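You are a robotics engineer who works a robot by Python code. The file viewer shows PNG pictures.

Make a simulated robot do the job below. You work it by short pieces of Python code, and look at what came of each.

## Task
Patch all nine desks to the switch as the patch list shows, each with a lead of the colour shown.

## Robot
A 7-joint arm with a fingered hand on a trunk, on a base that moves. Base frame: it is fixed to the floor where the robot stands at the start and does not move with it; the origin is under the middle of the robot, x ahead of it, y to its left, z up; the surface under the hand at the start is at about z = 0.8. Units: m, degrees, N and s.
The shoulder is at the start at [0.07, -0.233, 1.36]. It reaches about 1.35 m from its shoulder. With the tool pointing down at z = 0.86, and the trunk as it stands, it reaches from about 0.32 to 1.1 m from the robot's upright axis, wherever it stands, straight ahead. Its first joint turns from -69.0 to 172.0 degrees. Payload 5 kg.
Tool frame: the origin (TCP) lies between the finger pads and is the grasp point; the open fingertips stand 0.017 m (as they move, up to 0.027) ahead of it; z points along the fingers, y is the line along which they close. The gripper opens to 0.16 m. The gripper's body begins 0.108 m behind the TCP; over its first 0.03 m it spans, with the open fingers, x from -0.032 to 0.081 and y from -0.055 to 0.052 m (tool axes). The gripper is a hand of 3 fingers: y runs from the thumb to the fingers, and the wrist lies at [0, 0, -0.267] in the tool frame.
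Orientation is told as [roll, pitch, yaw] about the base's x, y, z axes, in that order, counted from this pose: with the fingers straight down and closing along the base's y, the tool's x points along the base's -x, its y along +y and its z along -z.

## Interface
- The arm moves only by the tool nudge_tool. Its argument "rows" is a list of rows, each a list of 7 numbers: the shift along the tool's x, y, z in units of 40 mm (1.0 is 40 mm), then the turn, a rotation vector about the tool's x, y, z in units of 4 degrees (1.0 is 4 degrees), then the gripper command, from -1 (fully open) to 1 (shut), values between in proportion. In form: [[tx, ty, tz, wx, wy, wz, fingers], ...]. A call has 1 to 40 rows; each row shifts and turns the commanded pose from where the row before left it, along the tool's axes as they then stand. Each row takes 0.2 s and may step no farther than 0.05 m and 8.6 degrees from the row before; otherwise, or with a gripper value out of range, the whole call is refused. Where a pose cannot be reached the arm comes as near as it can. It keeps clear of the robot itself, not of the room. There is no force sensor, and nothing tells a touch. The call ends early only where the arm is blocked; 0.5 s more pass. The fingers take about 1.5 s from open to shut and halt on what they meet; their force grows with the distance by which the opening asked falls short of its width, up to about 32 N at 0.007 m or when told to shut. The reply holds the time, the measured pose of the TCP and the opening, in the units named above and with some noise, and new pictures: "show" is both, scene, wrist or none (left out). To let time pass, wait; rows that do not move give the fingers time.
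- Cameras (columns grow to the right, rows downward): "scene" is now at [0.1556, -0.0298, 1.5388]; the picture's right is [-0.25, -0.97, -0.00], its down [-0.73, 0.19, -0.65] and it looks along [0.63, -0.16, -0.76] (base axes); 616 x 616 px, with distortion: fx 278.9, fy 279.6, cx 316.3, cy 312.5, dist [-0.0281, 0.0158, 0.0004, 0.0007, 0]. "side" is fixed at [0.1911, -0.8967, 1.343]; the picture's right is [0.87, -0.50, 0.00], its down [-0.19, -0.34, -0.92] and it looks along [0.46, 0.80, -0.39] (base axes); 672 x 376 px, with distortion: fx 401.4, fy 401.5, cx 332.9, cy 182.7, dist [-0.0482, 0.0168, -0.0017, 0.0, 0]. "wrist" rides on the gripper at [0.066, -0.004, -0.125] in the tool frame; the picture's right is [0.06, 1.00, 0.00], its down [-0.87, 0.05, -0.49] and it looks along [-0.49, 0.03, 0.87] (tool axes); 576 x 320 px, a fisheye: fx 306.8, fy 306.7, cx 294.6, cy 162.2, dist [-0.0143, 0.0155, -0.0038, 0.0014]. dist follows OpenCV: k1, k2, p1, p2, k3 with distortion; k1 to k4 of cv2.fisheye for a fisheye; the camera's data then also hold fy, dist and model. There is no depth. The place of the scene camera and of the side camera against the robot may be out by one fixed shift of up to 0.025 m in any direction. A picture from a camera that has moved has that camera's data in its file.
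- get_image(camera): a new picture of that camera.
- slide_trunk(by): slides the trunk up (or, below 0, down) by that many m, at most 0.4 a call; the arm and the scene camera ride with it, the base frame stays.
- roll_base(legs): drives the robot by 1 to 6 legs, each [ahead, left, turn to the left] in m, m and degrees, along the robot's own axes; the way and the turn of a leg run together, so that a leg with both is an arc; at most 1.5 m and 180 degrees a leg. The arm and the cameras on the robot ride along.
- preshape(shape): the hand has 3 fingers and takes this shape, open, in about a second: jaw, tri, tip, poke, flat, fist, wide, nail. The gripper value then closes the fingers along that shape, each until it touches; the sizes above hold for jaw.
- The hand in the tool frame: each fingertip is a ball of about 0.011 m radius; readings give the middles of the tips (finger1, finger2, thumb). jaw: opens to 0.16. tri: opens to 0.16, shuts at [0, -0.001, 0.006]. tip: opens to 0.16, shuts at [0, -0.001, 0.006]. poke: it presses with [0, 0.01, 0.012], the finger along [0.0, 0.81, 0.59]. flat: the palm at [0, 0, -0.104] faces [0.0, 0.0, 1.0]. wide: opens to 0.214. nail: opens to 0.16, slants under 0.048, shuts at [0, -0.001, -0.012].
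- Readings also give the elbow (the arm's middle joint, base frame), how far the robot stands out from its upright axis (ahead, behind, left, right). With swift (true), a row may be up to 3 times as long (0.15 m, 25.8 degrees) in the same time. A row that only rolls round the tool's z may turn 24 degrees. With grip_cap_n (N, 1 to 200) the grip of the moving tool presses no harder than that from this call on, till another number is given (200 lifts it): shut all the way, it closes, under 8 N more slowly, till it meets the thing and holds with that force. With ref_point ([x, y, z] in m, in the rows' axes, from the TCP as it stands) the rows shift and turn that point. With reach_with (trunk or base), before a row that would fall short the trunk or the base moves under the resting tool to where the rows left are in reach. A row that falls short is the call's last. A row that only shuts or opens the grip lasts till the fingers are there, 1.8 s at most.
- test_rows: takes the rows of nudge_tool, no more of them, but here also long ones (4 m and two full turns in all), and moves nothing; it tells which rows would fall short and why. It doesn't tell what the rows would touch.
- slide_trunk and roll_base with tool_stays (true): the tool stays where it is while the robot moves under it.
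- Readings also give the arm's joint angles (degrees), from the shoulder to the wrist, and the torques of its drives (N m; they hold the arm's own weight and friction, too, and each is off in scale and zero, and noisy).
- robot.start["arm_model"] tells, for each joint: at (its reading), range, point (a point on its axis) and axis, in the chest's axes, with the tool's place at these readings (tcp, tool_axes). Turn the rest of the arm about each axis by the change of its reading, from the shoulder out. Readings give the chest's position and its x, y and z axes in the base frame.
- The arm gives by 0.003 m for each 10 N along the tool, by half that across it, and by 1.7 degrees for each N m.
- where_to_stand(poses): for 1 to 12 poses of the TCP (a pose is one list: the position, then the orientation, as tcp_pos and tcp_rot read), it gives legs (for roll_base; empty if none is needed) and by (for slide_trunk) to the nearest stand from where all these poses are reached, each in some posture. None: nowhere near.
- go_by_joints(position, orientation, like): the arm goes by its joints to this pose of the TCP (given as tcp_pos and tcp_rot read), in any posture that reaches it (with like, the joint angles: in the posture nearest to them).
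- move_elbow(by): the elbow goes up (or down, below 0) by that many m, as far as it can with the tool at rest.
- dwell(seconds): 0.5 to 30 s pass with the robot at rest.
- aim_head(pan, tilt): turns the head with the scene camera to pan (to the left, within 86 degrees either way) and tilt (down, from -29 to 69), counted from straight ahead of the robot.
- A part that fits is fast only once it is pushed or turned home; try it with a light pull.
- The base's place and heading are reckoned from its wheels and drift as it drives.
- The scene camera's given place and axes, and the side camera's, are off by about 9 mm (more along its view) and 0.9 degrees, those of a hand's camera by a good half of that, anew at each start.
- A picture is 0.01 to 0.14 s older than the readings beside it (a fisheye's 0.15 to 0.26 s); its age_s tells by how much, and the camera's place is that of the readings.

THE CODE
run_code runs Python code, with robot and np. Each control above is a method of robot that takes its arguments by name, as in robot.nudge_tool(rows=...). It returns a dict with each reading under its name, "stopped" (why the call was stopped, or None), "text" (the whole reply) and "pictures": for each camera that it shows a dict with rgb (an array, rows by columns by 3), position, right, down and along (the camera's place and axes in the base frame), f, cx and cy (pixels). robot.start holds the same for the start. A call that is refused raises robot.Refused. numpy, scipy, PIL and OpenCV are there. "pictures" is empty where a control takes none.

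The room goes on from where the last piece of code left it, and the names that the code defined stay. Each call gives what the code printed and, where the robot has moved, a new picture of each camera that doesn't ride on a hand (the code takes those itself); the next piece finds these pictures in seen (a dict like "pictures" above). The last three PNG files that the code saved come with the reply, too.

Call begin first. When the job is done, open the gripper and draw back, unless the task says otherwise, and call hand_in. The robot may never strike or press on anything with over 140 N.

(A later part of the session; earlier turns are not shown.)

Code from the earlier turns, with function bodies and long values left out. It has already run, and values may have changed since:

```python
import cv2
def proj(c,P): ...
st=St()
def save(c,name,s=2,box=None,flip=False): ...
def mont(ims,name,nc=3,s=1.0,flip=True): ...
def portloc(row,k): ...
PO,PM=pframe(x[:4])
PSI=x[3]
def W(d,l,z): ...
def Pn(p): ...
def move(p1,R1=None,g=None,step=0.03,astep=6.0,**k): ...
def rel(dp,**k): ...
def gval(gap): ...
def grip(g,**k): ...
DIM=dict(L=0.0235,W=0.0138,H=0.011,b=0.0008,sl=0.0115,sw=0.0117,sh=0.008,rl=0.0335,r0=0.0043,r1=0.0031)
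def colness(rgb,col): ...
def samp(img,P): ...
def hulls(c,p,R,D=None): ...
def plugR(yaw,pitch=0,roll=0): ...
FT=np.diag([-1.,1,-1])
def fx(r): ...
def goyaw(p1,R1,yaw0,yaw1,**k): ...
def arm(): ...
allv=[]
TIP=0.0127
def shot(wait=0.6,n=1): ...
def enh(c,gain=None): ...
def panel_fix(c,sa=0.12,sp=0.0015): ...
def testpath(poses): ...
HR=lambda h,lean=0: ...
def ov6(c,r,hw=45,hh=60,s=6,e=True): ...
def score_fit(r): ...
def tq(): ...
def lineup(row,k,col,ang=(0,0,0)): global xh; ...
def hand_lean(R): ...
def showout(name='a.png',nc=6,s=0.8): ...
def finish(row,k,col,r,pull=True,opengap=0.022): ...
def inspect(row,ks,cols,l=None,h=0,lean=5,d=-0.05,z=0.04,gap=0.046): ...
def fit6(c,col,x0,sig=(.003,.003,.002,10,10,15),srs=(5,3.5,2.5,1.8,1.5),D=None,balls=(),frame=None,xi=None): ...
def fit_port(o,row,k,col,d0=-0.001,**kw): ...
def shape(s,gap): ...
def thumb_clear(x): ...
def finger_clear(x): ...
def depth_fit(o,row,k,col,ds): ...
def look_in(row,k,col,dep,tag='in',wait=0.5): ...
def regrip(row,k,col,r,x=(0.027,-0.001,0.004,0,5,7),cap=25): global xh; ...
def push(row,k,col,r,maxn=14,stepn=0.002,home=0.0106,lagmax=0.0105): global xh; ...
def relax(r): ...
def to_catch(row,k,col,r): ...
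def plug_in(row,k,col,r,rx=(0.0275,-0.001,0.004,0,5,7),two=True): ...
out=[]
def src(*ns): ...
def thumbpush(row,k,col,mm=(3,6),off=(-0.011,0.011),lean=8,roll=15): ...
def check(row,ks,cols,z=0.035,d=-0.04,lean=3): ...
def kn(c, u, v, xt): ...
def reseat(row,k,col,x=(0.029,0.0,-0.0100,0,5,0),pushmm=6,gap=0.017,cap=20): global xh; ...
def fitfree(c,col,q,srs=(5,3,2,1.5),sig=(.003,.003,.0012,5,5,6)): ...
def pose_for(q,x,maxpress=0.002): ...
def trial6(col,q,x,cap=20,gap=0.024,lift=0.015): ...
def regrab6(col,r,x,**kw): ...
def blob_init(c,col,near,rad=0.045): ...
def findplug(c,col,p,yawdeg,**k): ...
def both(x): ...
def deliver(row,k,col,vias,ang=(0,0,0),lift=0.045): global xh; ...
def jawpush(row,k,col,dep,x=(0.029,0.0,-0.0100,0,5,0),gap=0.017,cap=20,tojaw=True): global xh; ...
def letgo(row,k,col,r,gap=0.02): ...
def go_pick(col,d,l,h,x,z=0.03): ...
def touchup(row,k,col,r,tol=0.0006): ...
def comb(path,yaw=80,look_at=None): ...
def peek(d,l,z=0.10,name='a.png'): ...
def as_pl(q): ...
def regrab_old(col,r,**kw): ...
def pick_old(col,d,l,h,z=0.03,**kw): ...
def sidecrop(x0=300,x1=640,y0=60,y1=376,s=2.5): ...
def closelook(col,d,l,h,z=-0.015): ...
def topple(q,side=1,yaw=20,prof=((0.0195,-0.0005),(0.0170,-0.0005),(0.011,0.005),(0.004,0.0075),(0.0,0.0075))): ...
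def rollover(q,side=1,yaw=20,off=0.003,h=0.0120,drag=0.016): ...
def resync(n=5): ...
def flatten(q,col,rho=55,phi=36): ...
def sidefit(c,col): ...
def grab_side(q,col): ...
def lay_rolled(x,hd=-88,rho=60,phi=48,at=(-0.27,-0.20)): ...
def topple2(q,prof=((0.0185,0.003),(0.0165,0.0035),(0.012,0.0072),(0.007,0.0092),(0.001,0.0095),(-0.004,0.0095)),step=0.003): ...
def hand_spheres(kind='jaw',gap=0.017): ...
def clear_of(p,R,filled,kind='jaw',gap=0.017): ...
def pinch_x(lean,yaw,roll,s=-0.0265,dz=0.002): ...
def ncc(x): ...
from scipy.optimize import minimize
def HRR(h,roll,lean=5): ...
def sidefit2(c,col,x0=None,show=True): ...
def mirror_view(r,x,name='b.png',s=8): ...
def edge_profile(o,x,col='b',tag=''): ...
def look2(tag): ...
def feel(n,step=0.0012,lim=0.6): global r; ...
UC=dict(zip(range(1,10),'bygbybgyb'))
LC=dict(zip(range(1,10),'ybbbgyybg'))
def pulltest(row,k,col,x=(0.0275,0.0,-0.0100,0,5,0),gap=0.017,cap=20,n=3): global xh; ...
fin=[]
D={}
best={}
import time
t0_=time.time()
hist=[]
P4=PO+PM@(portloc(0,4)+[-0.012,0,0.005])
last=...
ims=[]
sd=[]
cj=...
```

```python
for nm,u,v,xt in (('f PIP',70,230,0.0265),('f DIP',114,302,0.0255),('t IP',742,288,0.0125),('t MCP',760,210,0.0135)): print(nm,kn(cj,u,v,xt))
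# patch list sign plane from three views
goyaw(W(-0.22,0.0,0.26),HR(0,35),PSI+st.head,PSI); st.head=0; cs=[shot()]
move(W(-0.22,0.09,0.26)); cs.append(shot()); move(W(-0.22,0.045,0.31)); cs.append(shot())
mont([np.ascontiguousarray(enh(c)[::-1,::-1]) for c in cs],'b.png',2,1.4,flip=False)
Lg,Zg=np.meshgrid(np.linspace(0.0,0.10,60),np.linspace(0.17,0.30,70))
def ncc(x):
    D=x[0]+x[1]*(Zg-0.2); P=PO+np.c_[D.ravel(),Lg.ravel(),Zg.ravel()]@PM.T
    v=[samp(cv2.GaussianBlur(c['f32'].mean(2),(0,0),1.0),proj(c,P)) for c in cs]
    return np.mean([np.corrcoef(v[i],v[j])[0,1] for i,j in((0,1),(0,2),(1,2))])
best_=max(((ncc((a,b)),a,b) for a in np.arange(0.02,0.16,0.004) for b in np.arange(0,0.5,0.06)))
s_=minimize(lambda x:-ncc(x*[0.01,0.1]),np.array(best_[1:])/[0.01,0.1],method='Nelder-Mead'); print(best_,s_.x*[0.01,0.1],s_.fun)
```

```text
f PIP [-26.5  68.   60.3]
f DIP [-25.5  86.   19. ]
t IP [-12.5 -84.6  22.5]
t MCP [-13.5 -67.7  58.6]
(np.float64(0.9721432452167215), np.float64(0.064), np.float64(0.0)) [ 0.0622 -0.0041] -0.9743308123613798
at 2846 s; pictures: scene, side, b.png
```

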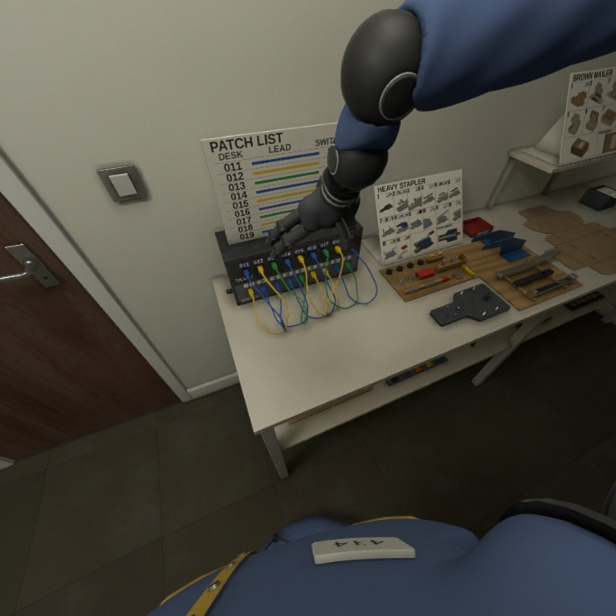

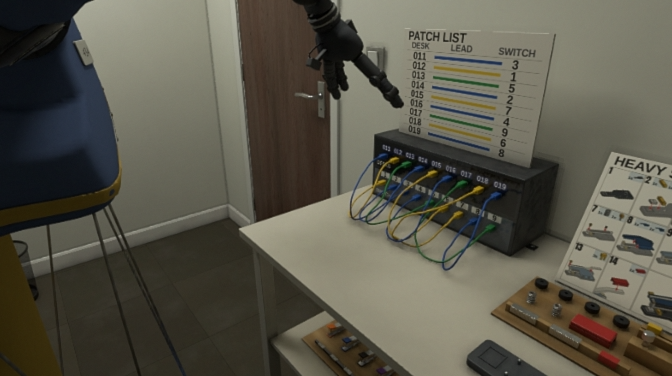

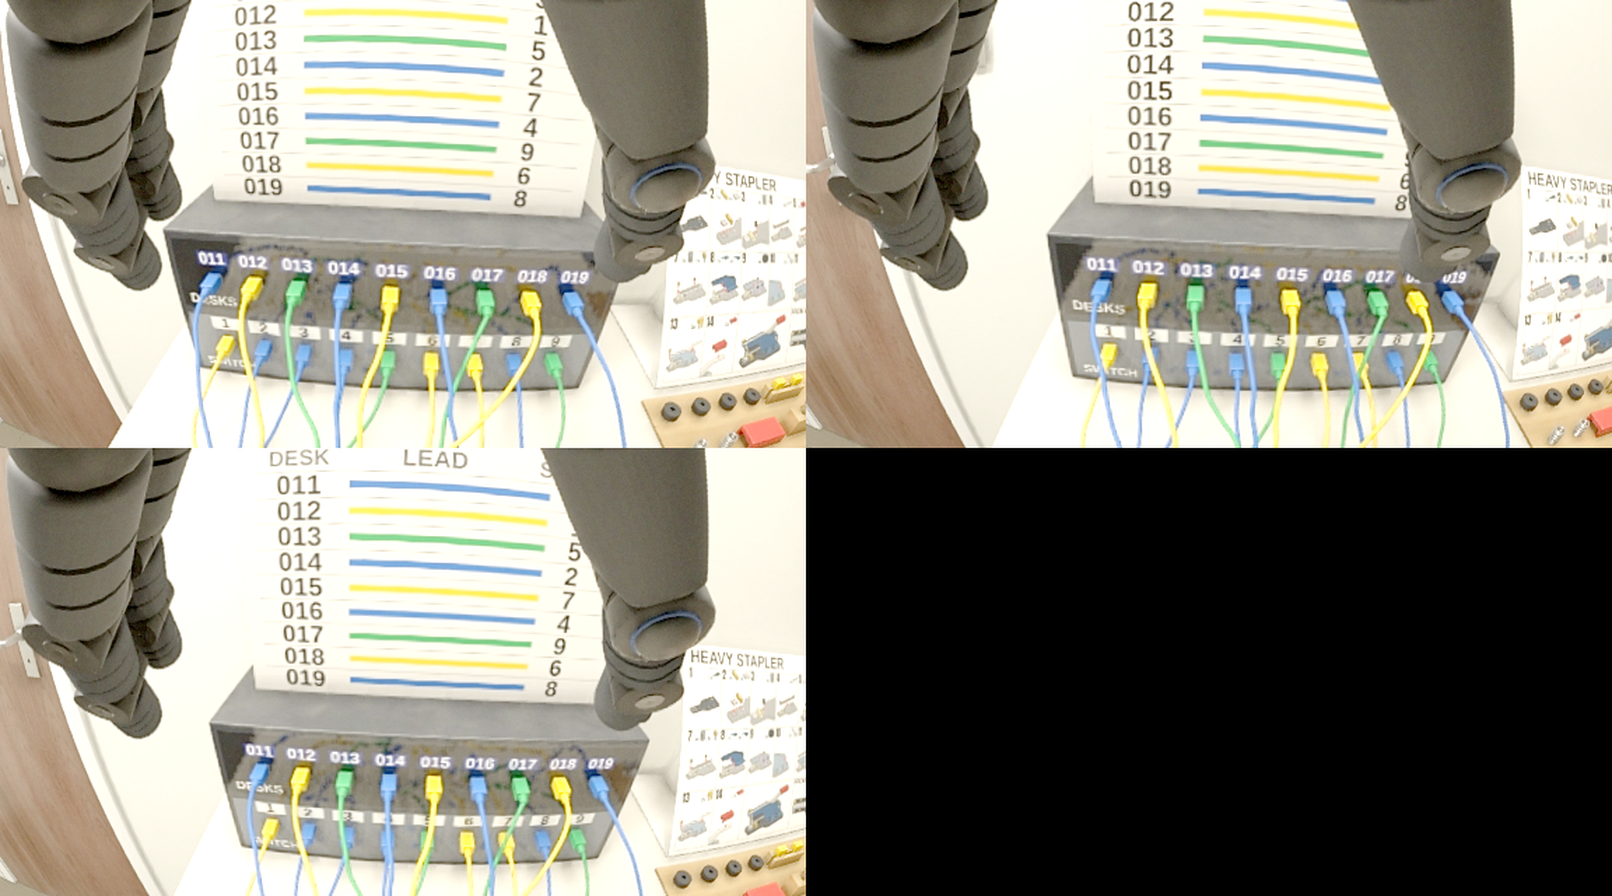

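```python
out.clear()
RT=PM@plugR(0,0,-8)@plugR(0,15,0)@plugR(90)@FT; THO=np.array([0,-0.0928,0.0052])
def tpose(d,dl,z): return PO+PM@(portloc(0,4)+[d,dl,z])-RT@THO
def thumb_at(o): return (Pn(o['tcp']+o['R']@o['tips'][2])-portloc(0,4))*1000
for nm,v in (('MCP',(0,-0.0677,-0.0586)),('base',(0,-0.035,-0.105)),('wrist',(0,0,-0.267)),('f tip',(0.015,0.091,0.006)),('f tip2',(-0.015,0.091,0.006)),('f PIP',(0,0.068,-0.06)),('cam',(0.066,-0.004,-0.125))):
    print(nm,np.round((Pn(tpose(-0.033,0.0125,0.0085)+RT@np.array(v)))*1000))
testpath([(tpose(-0.10,0.023,0.17),RT),(tpose(-0.055,0.023,0.115),RT),(tpose(-0.033,0.0125,0.0085),RT)])
move(W(-0.20,0.06,0.22),HR(0,5)); goyaw(tpose(-0.10,0.023,0.17),RT,PSI,PSI+90); st.head=90
move(tpose(-0.054,0.0235,0.112),RT,step=0.015); arm(); c=shot(0.8,n=2); o=panel_fix(c)
print('thumb',np.round(thumb_at(c),1),None if o is None else (o['nd'],np.round(thumb_at(o),1)))
save(np.ascontiguousarray(enh(c)[::-1,::-1]),'b.png',2.4)
```

```text
MCP [-41.  68.  76.]
base [-60.  75. 129.]
wrist [-52.  98. 293.]
f tip [-211.   50.   57.]
f tip2 [-211.   80.   53.]
f PIP [-171.   73.  112.]
cam [-85.  14. 165.]
6 every row is in reach
fingertips at the last pose, as now bent (base frame): [[0.692, -0.143, 0.918], [0.687, -0.114, 0.914], [0.865, -0.106, 0.871]]
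q [112.9, 14.1, -128.8, 92.2, -71.6, 30.9, -28.1] elbow(panel) [-0.343 -0.134  0.694] tcp(panel) [-0.1422  0.074   0.1419] rpy [15.1, 7.9, 99.3]
thumb [-53.6  24.2 113. ] (7, array([-53. ,  22.8, 114.3]))
at 2853 s; pictures: scene, side, b.png
```

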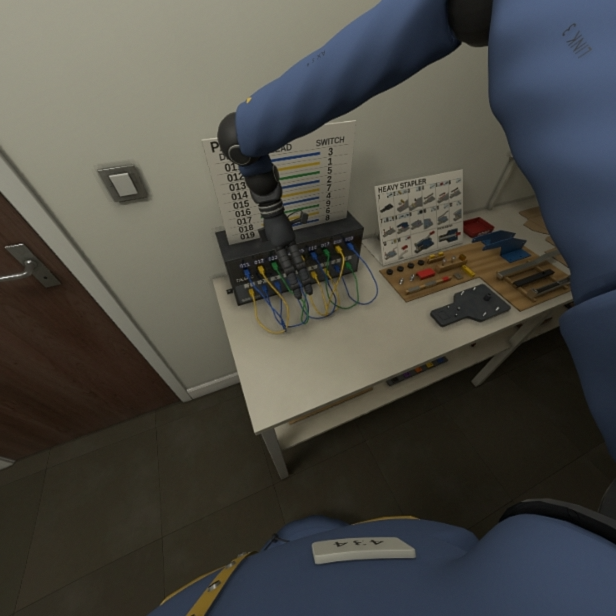

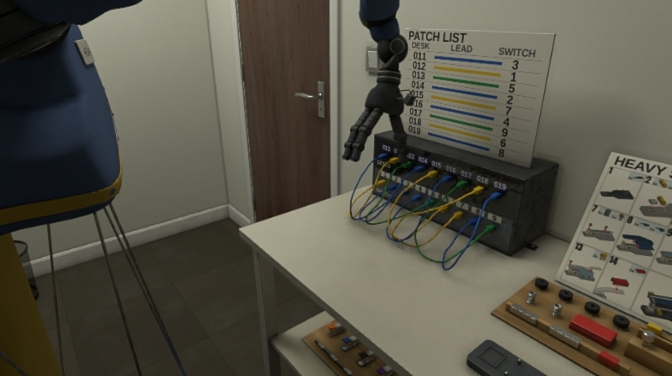

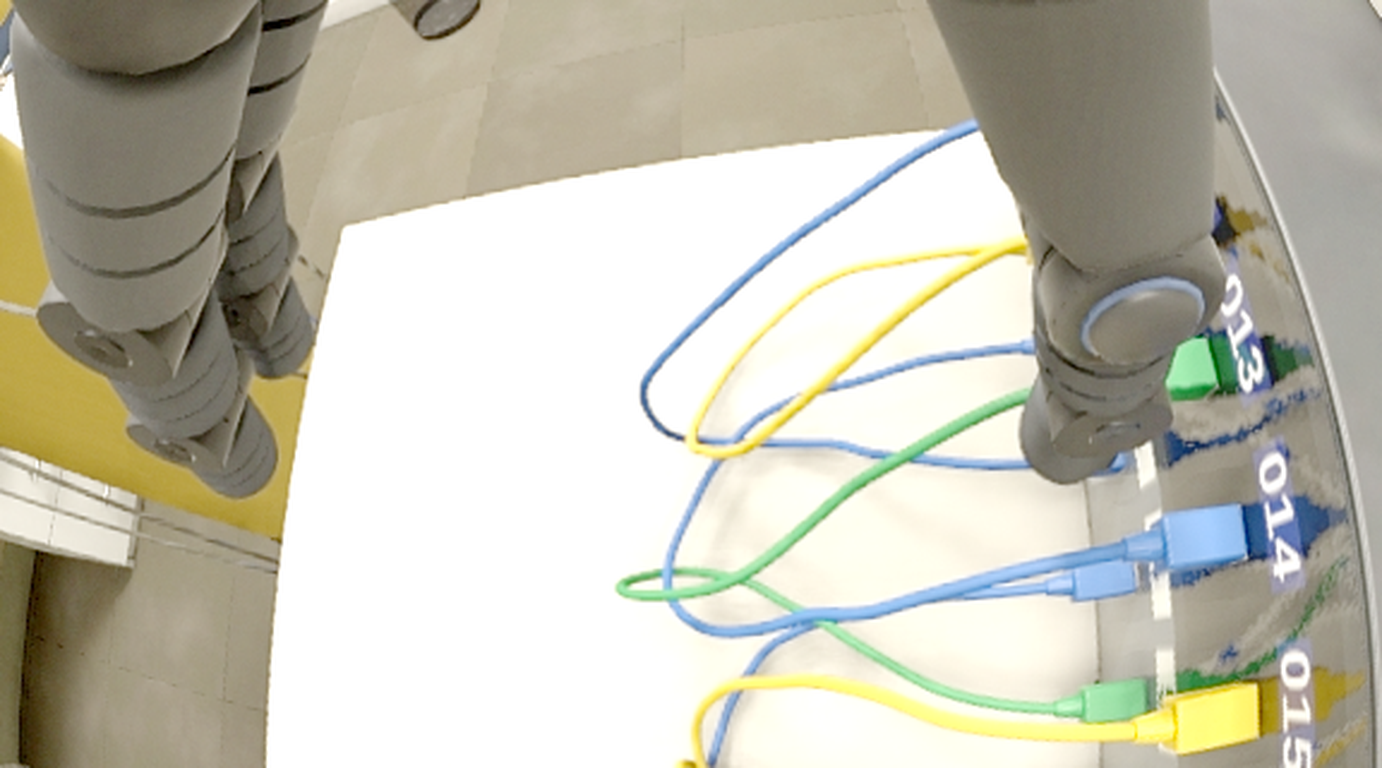

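```python
t0=tq(); ims=[]
for d,dl,z in ((-0.050,0.022,0.07),(-0.046,0.0165,0.03),(-0.042,0.0135,0.0085)):
    move(tpose(d,dl,z),RT,step=0.008,free=False); c=shot(0.6); o=panel_fix(c)
    print('thumb',np.round(thumb_at(c),1),None if o is None else (o['nd'],np.round(thumb_at(o),1)),'dtq',np.round(tq()-t0,2)[3:])
    ims.append(np.ascontiguousarray(enh(c)[::-1,::-1][60:,330:]))
mont(ims,'b.png',3,2.5,flip=False)
```

```text
thumb [-48.6  21.1  69.7] (9, array([-49.2,  18.6,  71. ])) dtq [ 0.37  0.07 -0.06  0.03]
thumb [-44.5  15.1  28.9] (7, array([-45. ,  13.3,  31.6])) dtq [ 0.45  0.05 -0.11  0.02]
thumb [-41.1  12.4   8.2] (8, array([-40.8,  10.1,  10.2])) dtq [ 0.93  0.08 -0.2   0.01]
at 2860 s; pictures: scene, side, b.png
```

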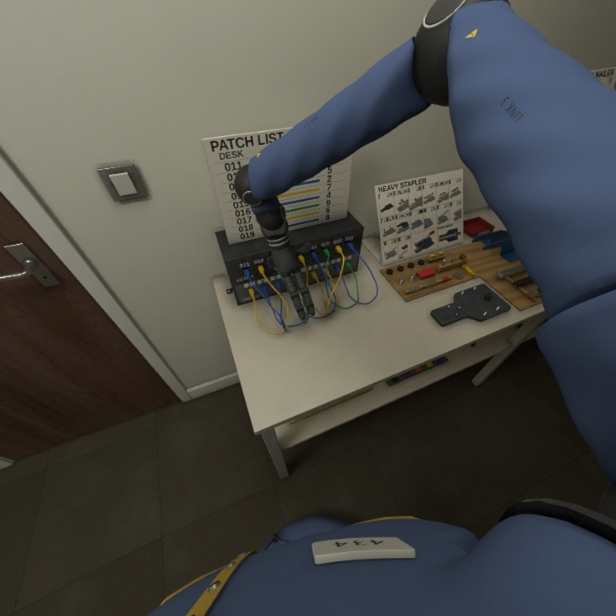

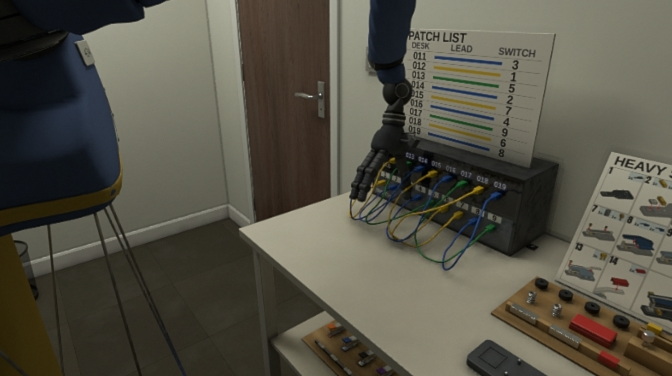

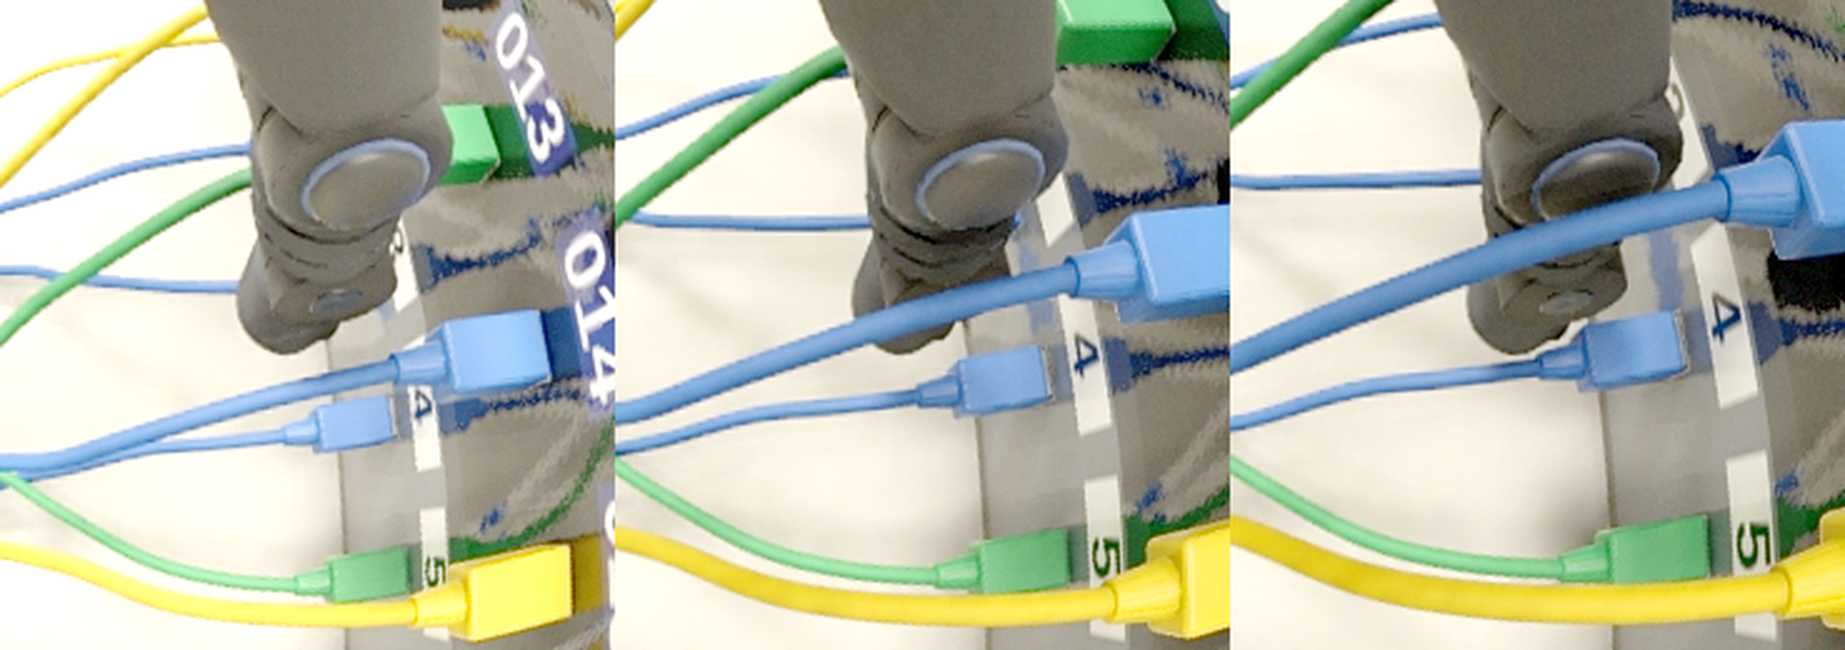

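```python
def see4(tag):
    c=shot(0.5); o=panel_fix(c) or c
    q=fit6(o,'b',[st.dep4-TIP,0,0,0,-0.5,0],sig=(.003,.0015,.0003,2,1.5,2),frame=(PO+PM@portloc(0,4),PM),balls=[(o['tcp']+o['R']@(o['tips'][2]+[0,0.0025*i,-0.009*i]),0.0135) for i in range(5)],D=dict(DIM,sl=-0.0015),srs=(3,2,1.5))
    dep=(q['x'][:3]+plugR(*q['x'][3:])@[TIP,0,0])[0]; st.dep4=dep
    print(tag,'depth %.1f'%(dep*1000),fx(q),'thumb',np.round(thumb_at(o),1),'tip',np.round(o['tips'][2]*1000,1),'dtq',np.round(tq()-st.tq0,2)[3:],'nd',o.get('nd'))
    u,v=np.round(proj(o,PO+PM@(portloc(0,4)+[-0.02,0.004,0]))[0]).astype(int); s=6
    im=cv2.resize(np.ascontiguousarray(enh(o)[v-30:v+30,u-40:u+45]),None,fx=s,fy=s,interpolation=cv2.INTER_CUBIC)
    tb=o['tcp']+o['R']@o['tips'][2]; uv=proj(o,tb)[0]; rad=306.8*0.011/np.linalg.norm(tb-o['position'])
    cv2.circle(im,tuple(np.round((uv-[u-40,v-30]+0.5)*s).astype(int)),int(rad*s),(255,0,0),1,cv2.LINE_AA)
    cv2.polylines(im,[np.round(((hulls(o,q['p'],q['R'])[0]-[u-40,v-30]+0.5)*s-0.5)*16).astype(np.int32)],True,(255,0,255),1,cv2.LINE_AA,4)
    out.append(np.ascontiguousarray(im[::-1,::-1])); return o,q
out.clear(); st.dep4=0.0104; st.tq0=tq(); o,q=see4('start')
for i in range(8):
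    rel((0.002 if i<2 else 0.001,0,0),free=False); o,q=see4('step')
    if abs((tq()-st.tq0)[5])>0.8: break
mont(out[-6:],'a.png',3,1.2,flip=False)
```

```text
start depth 10.4 [-2.25  0.6  -0.03] ypr [ 3.2 -0.6  3.7] n 108 rms 0.20 thumb [-40.7  10.1  10.3] tip [  0.  -93.1   5.2] dtq [ 0.08 -0.03  0.15 -0.02] nd 8
step depth 10.5 [-2.2   0.75 -0.02] ypr [ 3.1 -1.1  4.3] n 105 rms 0.23 thumb [-39.7   9.9  10.2] tip [  0.  -93.1   5.2] dtq [ 0.07 -0.16  0.16 -0.07] nd 9
step depth 10.5 [-2.2   0.64 -0.05] ypr [ 3.3 -0.7  4.3] n 101 rms 0.22 thumb [-37.6  10.1   9.8] tip [  0.  -93.1   5.2] dtq [-0.33 -0.22  0.12 -0.01] nd 7
step depth 10.5 [-2.18  0.58 -0.04] ypr [ 3.8 -0.7  4. ] n 98 rms 0.22 thumb [-36.3  10.    9.5] tip [  0.  -93.1   5.2] dtq [-0.32 -0.26 -0.04  0.05] nd 6
step depth 10.1 [-2.58  1.59 -0.01] ypr [ 0.6 -1.3  3.1] n 73 rms 0.39 thumb [-37.   12.5   7.4] tip [  0.  -93.1   5.2] dtq [-0.25  0.12 -0.05  0.04] nd None
step depth 10.5 [-2.19  0.49 -0.04] ypr [ 3.5 -0.7  3.8] n 101 rms 0.21 thumb [-36.6  10.9  10.3] tip [ -0.6 -91.1   5.4] dtq [-0.81  0.22 -0.34  0.01] nd 6
step depth 10.5 [-2.21  0.53 -0.04] ypr [ 3.5 -0.8  3.4] n 99 rms 0.19 thumb [-36.7  10.3   9.8] tip [  0.  -90.8   6.2] dtq [-1.68  0.47 -0.75  0.02] nd 6
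step depth 10.4 [-2.29  0.51 -0.01] ypr [ 3.2 -0.9  2.9] n 102 rms 0.16 thumb [-37.5  10.7  12.3] tip [ -0.2 -89.6   4.8] dtq [-2.63  0.52 -1.01  0.01] nd 5
at 2868 s; pictures: scene, side, a.png
```

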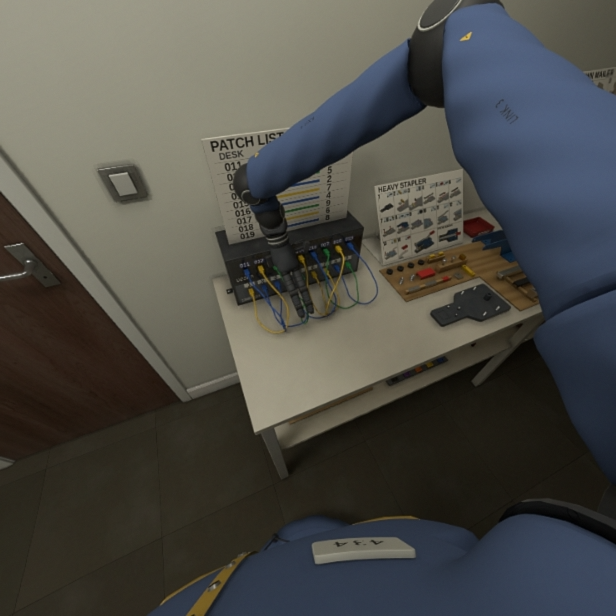

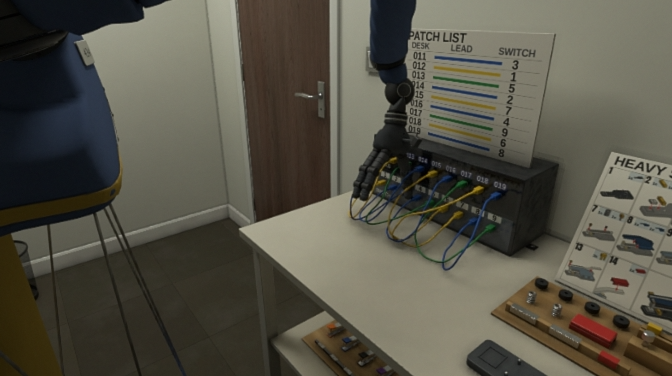

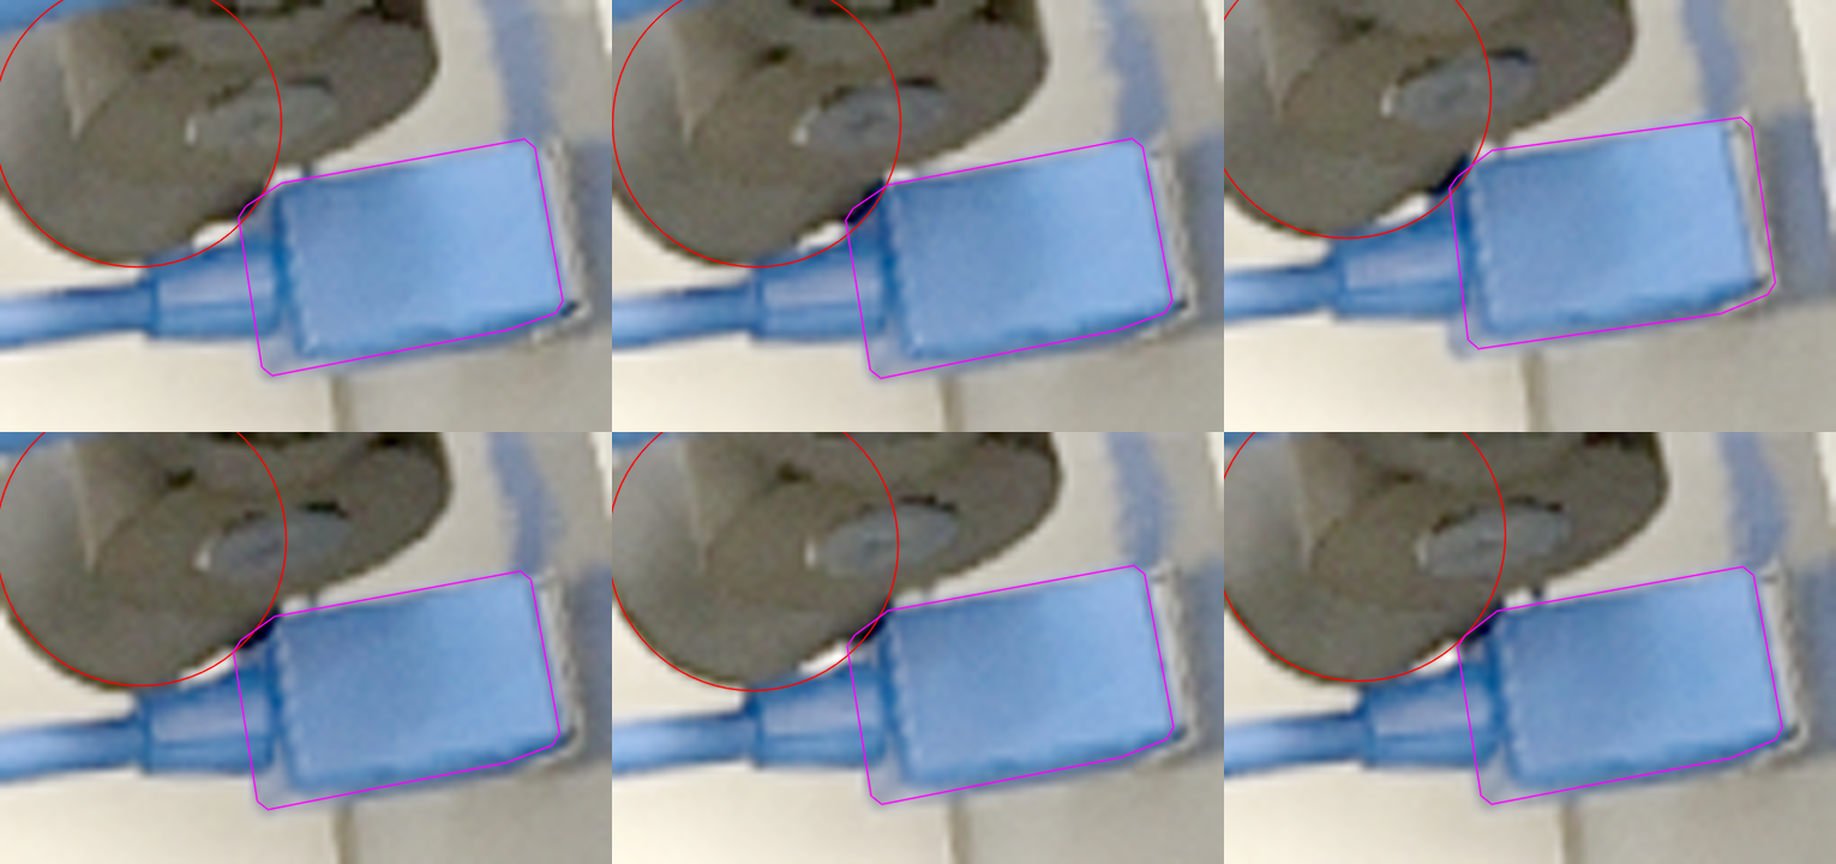

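```python
out.clear()
for i in range(8):
    rel((0.0015,0,0),free=False); o,q=see4('step')
    if abs((tq()-st.tq0)[5])>3.4: break
mont(out[-6:],'a.png',3,1.2,flip=False)
```

```text
step depth 10.6 [-2.07  0.39  0.01] ypr [ 1.5 -0.6  0.4] n 98 rms 0.16 thumb [-35.7  11.5  10. ] tip [ -0.3 -90.8   5.9] dtq [-4.35  1.07 -2.01  0.09] nd 7
step depth 12.4 [-0.29  0.05  0.02] ypr [ 0.3 -0.2 -1.1] n 97 rms 0.17 thumb [-33.2  11.5  12.5] tip [  0.  -91.6   3.7] dtq [-5.08  1.15 -2.31  0.09] nd 7
step depth 12.3 [-0.38  0.22  0.03] ypr [ 0.3 -0.4 -1.5] n 95 rms 0.17 thumb [-34.2  11.8  13.2] tip [  0.  -90.3   3.7] dtq [-6.    1.93 -2.71  0.02] nd 6
step depth 12.4 [-0.3   0.16  0.02] ypr [ 0.4 -0.2 -1.4] n 94 rms 0.17 thumb [-33.1  11.6  11.5] tip [  0.1 -90.7   5. ] dtq [-7.21  2.62 -3.41  0.01] nd 7
at 2873 s; pictures: scene, side, a.png
```

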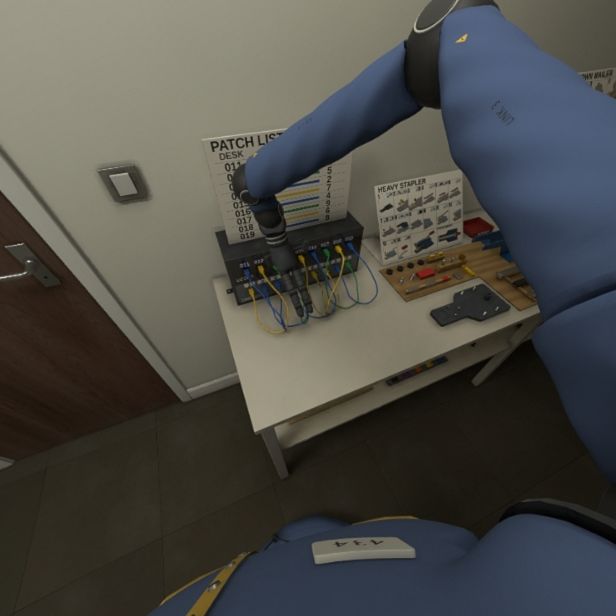

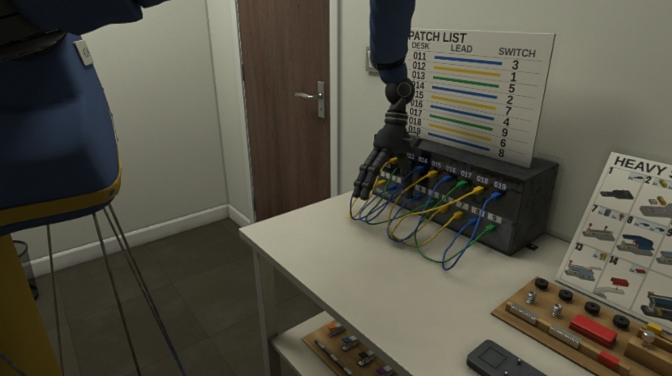

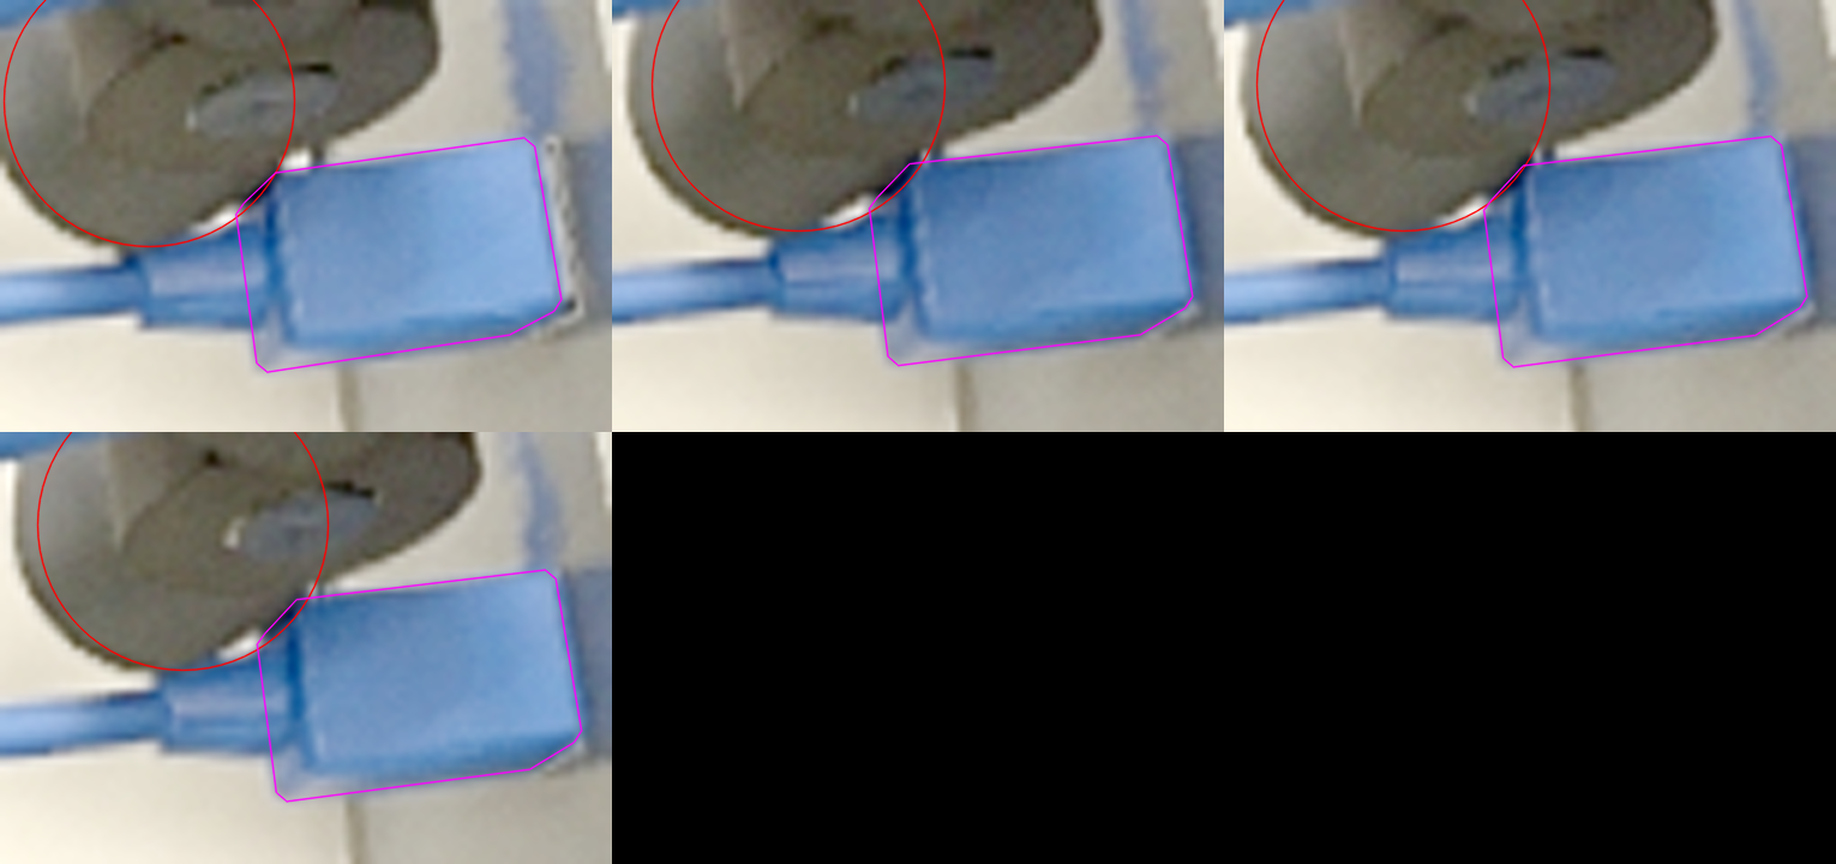

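```python
out.clear()
rel((-0.010,0.0005,0),free=False,step=0.003); rel((-0.008,0.003,0.001),free=False,step=0.003); o,q=see4('free')
for k in (4,5):
    q=depth_fit(o,0,k,LC[k],[0.0124,0.0112]); print('L',k,round((q['x'][:3]+plugR(*q['x'][3:])@[TIP,0,0])[0]*1000,1),q['n'])
for d,dl,z in ((-0.047,0.019,0.03),(-0.051,0.024,0.07),(-0.055,0.025,0.115)): move(tpose(d,dl,z),RT,step=0.008,free=False)
# side-on views of each lower plug, thumb kept above the upper cords
res4={}; views4=[]
for l in (0.138,0.092,0.046,0.0,-0.046,-0.092,-0.138,-0.184):
    move(tpose(-0.066,l+0.023-0.046+0.0,0.116),RT,step=0.02); c=shot(0.5,n=2); o=panel_fix(c)
    if o is None: print('no fix',l); continue
    views4.append(o)
    for k in range(1,10):
        u,v=proj(o,PO+PM@portloc(0,k))[0]; dl=portloc(0,k)[1]-Pn(o['position'])[1]
        if not(10<u<566 and 12<v<308) or dl>0.045: continue
        q=depth_fit(o,0,k,LC[k],[0.0124,0.0112])
        if q is not None and q['n']>90 and q['edge']>0.4: res4.setdefault(k,[]).append((round(float((q['x'][:3]+plugR(*q['x'][3:])@[TIP,0,0])[0]*1000),1),q['n']))
for k in sorted(res4): print('L',k,res4[k])
```

```text
free depth 12.6 [-0.13  0.11 -0.01] ypr [ 0.4 -0.3 -1.6] n 108 rms 0.16 thumb [-44.7  12.6  13.1] tip [  0.1 -92.    4.6] dtq [ 0.1  -0.07  0.08  0.01] nd 9
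L 4 12.5 89
L 5 12.2 127
no fix -0.092
L 2 [(12.3, 113)]
L 3 [(11.9, 127), (11.8, 104)]
L 4 [(12.2, 127), (12.3, 123)]
L 5 [(11.9, 116), (12.1, 127)]
L 6 [(12.4, 126), (12.2, 110)]
L 7 [(12.1, 120)]
L 8 [(12.0, 127)]
L 9 [(12.0, 127), (12.1, 106)]
at 2892 s; pictures: scene, side
```

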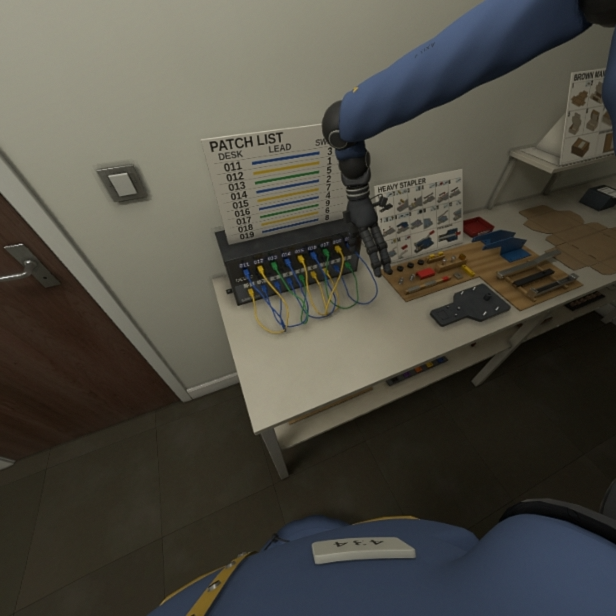

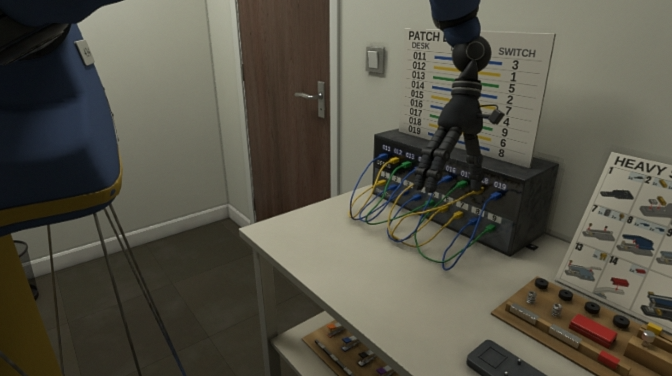

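```python
def thumbhome(k):
    col=LC[k]; tp=lambda d,dl,z: PO+PM@(portloc(0,k)+[d,dl,z])-RT@THO
    def see(tag,dep):
        c=shot(0.5); o=panel_fix(c) or c
        q=fit6(o,col,[dep-TIP,0,0,0,-0.5,0],sig=(.003,.001,.0003,2,1.5,2),frame=(PO+PM@portloc(0,k),PM),balls=[(o['tcp']+o['R']@(o['tips'][2]+[0,0.0025*i,-0.009*i]),0.0135) for i in range(5)],D=dict(DIM,sl=-0.0015),srs=(3,2,1.5))
        dep=(q['x'][:3]+plugR(*q['x'][3:])@[TIP,0,0])[0] if q is not None else np.nan
        print(k,tag,'depth %.1f'%(dep*1000),'thumb',np.round((Pn(o['tcp']+o['R']@o['tips'][2])-portloc(0,k))*1000,1),'dtq',np.round(tq()-st.tq0,2)[3:],'nd',o.get('nd'))
        return o
    move(tp(-0.060,0.0245,0.116),RT,step=0.02); st.tq0=tq()
    for d,dl,z in ((-0.054,0.0245,0.105),(-0.050,0.023,0.07),(-0.046,0.018,0.03),(-0.042,0.014,0.0085)):
        move(tp(d,dl,z),RT,step=0.008,free=False); dt=tq()-st.tq0
        if abs(dt[5])>0.8 or abs(dt[4])>0.8: print('touching something',dt); return None
    st.tq0=tq(); o0=see('start',0.012)
    rel((0.005,0,0),free=False,step=0.002); tot=0.005
    for i in range(11):
        rel((0.0015,0,0),free=False); tot+=0.0015
        if abs((tq()-st.tq0)[5])>3.0: break
    o1=see('pushed',0.0122)
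    rel((-0.010,0.0005,0),free=False,step=0.003); rel((0.010-tot-0.002,0.003,0.001),free=False,step=0.003); o2=see('free',0.0124)
    for d,dl,z in ((-0.047,0.019,0.03),(-0.051,0.024,0.07),(-0.055,0.025,0.115)): move(tp(d,dl,z),RT,step=0.008,free=False)
    return [np.ascontiguousarray(enh(o)[::-1,::-1][60:,330:]) for o in (o0,o1,o2)]
ims=thumbhome(5) or []; ims+=thumbhome(3) or []
mont(ims,'b.png',3,2,flip=False)
```

```text
5 start depth 12.3 thumb [-42.7  13.   11.3] dtq [ 0.5   0.03 -0.02  0.  ] nd 8
5 pushed depth 12.1 thumb [-23.8  14.6  14.6] dtq [-0.61  0.04 -0.4   0.11] nd 4
5 free depth 12.3 thumb [-44.4  16.9  11.7] dtq [ 0.    0.    0.02 -0.01] nd 8
3 start depth 12.1 thumb [-43.8  11.4  12.2] dtq [-0.27 -0.09  0.13 -0.02] nd 9
3 pushed depth 12.0 thumb [-23.5  15.   15.6] dtq [-0.38 -0.29 -0.17  0.05] nd 3
3 free depth 12.1 thumb [-45.1  17.   13.6] dtq [-0.42 -0.08  0.05 -0.04] nd 12
at 2936 s; pictures: scene, side, b.png
```

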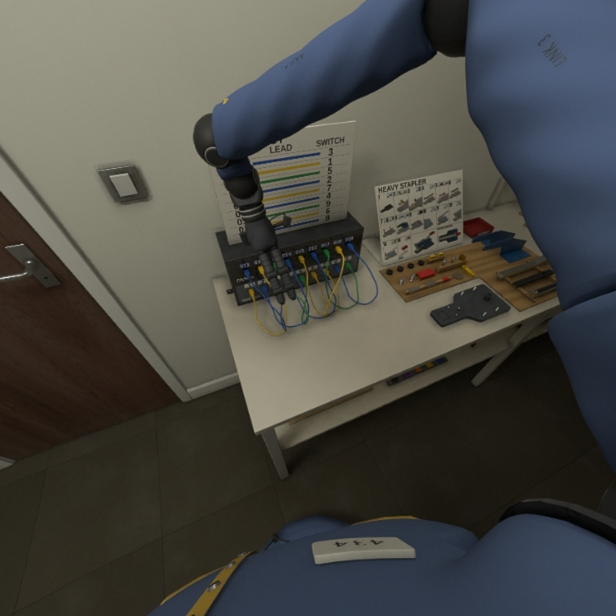

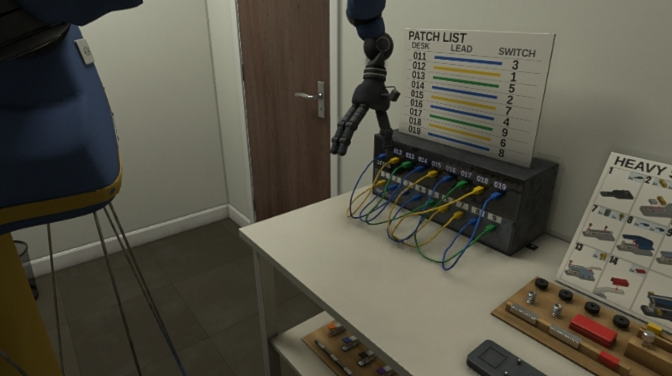

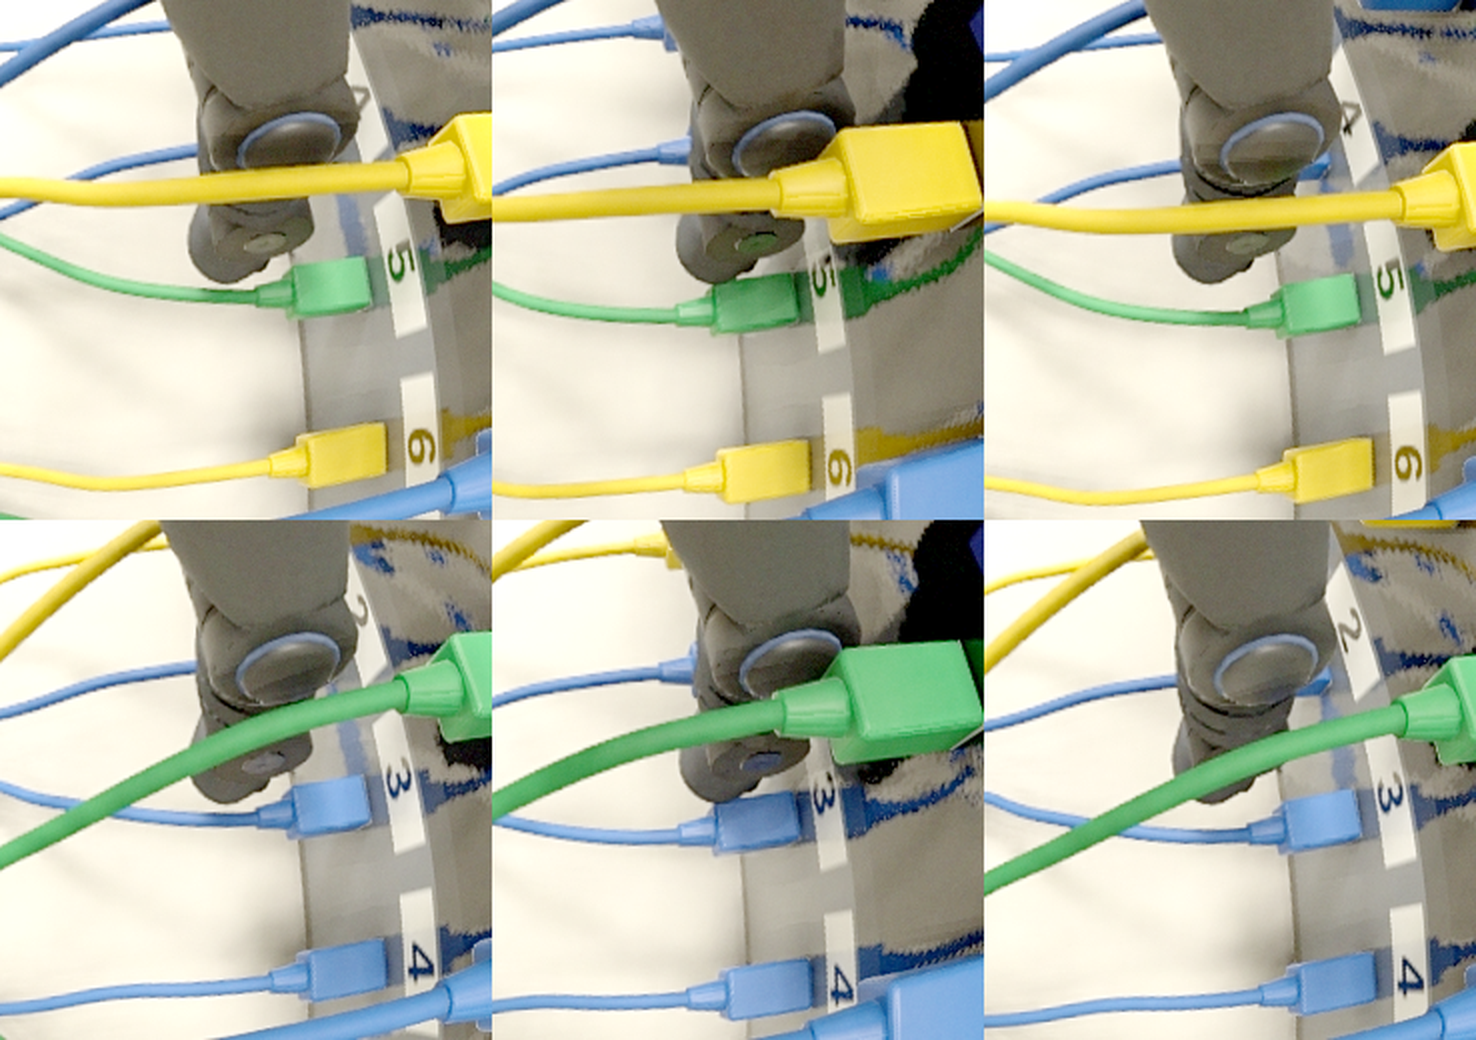

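```python
def thumbhome2(k):
    col=LC[k]; tp=lambda d,dl,z: PO+PM@(portloc(0,k)+[d,dl,z])-RT@THO
    def see(tag,dep):
        c=shot(0.5); o=panel_fix(c) or c
        q=fit6(o,col,[dep-TIP,0,0,0,-0.5,0],sig=(.003,.001,.0003,2,1.5,2),frame=(PO+PM@portloc(0,k),PM),balls=[(o['tcp']+o['R']@(o['tips'][2]+[0,0.0025*i,-0.009*i]),0.0135) for i in range(5)],D=dict(DIM,sl=-0.0015),srs=(3,2,1.5))
        dep=(q['x'][:3]+plugR(*q['x'][3:])@[TIP,0,0])[0] if q is not None else np.nan
        o['th']=Pn(o['tcp']+o['R']@o['tips'][2])-portloc(0,k)
        print(k,tag,'depth %.1f'%(dep*1000),'thumb',np.round(o['th']*1000,1),'dtq',np.round(tq()-st.tq0,2)[3:],'nd',o.get('nd'))
        return o
    move(tp(-0.060,0.0235,0.116),RT,step=0.02); st.tq0=tq()
    for d,dl,z in ((-0.054,0.0235,0.105),(-0.050,0.022,0.07),(-0.046,0.017,0.03),(-0.041,0.0135,0.0085)):
        move(tp(d,dl,z),RT,step=0.008,free=False); dt=tq()-st.tq0
        if abs(dt[5])>0.8 or abs(dt[4])>0.8: print('touching something',dt); return None
    for i in range(2):
        o0=see('aim',0.012)
        if o0.get('nd',0)>=4: rel(np.clip(np.array([-0.039,0.0103,0.0097])-o0['th'],-0.004,0.004),free=False,step=0.002)
    st.tq0=tq(); o0=see('start',0.012); tot=0.003; rel((0.003,0,0),free=False,step=0.002)
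    for i in range(9):
        rel((0.0015,0,0),free=False); tot+=0.0015; f_=abs((tq()-st.tq0)[5])
        if f_>3.0 or (tot>0.009 and f_<0.5): break
    o1=see('pushed',0.0122)
    rel((-min(tot,0.009),0.0005,0),free=False,step=0.003); rel((min(tot,0.009)-tot-0.004,0.003,0.002),free=False,step=0.003); o2=see('free',0.0124)
    for d,dl,z in ((-0.047,0.018,0.03),(-0.051,0.023,0.07),(-0.055,0.024,0.115)): move(tp(d,dl,z),RT,step=0.008,free=False)
    return [np.ascontiguousarray(enh(o)[::-1,::-1][60:,330:]) for o in (o0,o1,o2)]
ims=thumbhome2(3) or []; ims+=thumbhome2(5) or []
mont(ims,'b.png',3,2,flip=False)
```

```text
3 aim depth 12.2 thumb [-42.9  12.9  12.2] dtq [ 1.14  0.04 -0.08 -0.02] nd 9
3 aim depth 12.1 thumb [-37.5  10.8   9.3] dtq [ 1.05 -0.17 -0.07  0.02] nd 8
3 start depth 12.1 thumb [-39.2   9.2  10. ] dtq [ 0.06 -0.03 -0.09 -0.03] nd 7
3 pushed depth 12.2 thumb [-33.8  11.    9. ] dtq [-5.81  1.59 -3.37  0.22] nd 6
3 free depth 12.5 thumb [-44.9  12.4  12.6] dtq [ 0.13  0.28  0.04 -0.02] nd 9
5 aim depth 12.3 thumb [-42.5  13.1  13.1] dtq [ 0.85  0.04 -0.02  0.01] nd 8
5 aim depth 12.3 thumb [-38.8  10.6   9.6] dtq [0.83 0.04 0.03 0.03] nd 6
5 start depth 12.3 thumb [-38.5   9.4   8. ] dtq [ 0.16  0.19 -0.31  0.01] nd 6
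5 pushed depth 12.2 thumb [-34.7  12.2   8.3] dtq [-6.53  3.08 -3.39  0.  ] nd 6
5 free depth 12.7 thumb [-42.7  12.7  10. ] dtq [ 0.51  0.46 -0.04 -0.13] nd 8
at 2978 s; pictures: scene, side, b.png
```

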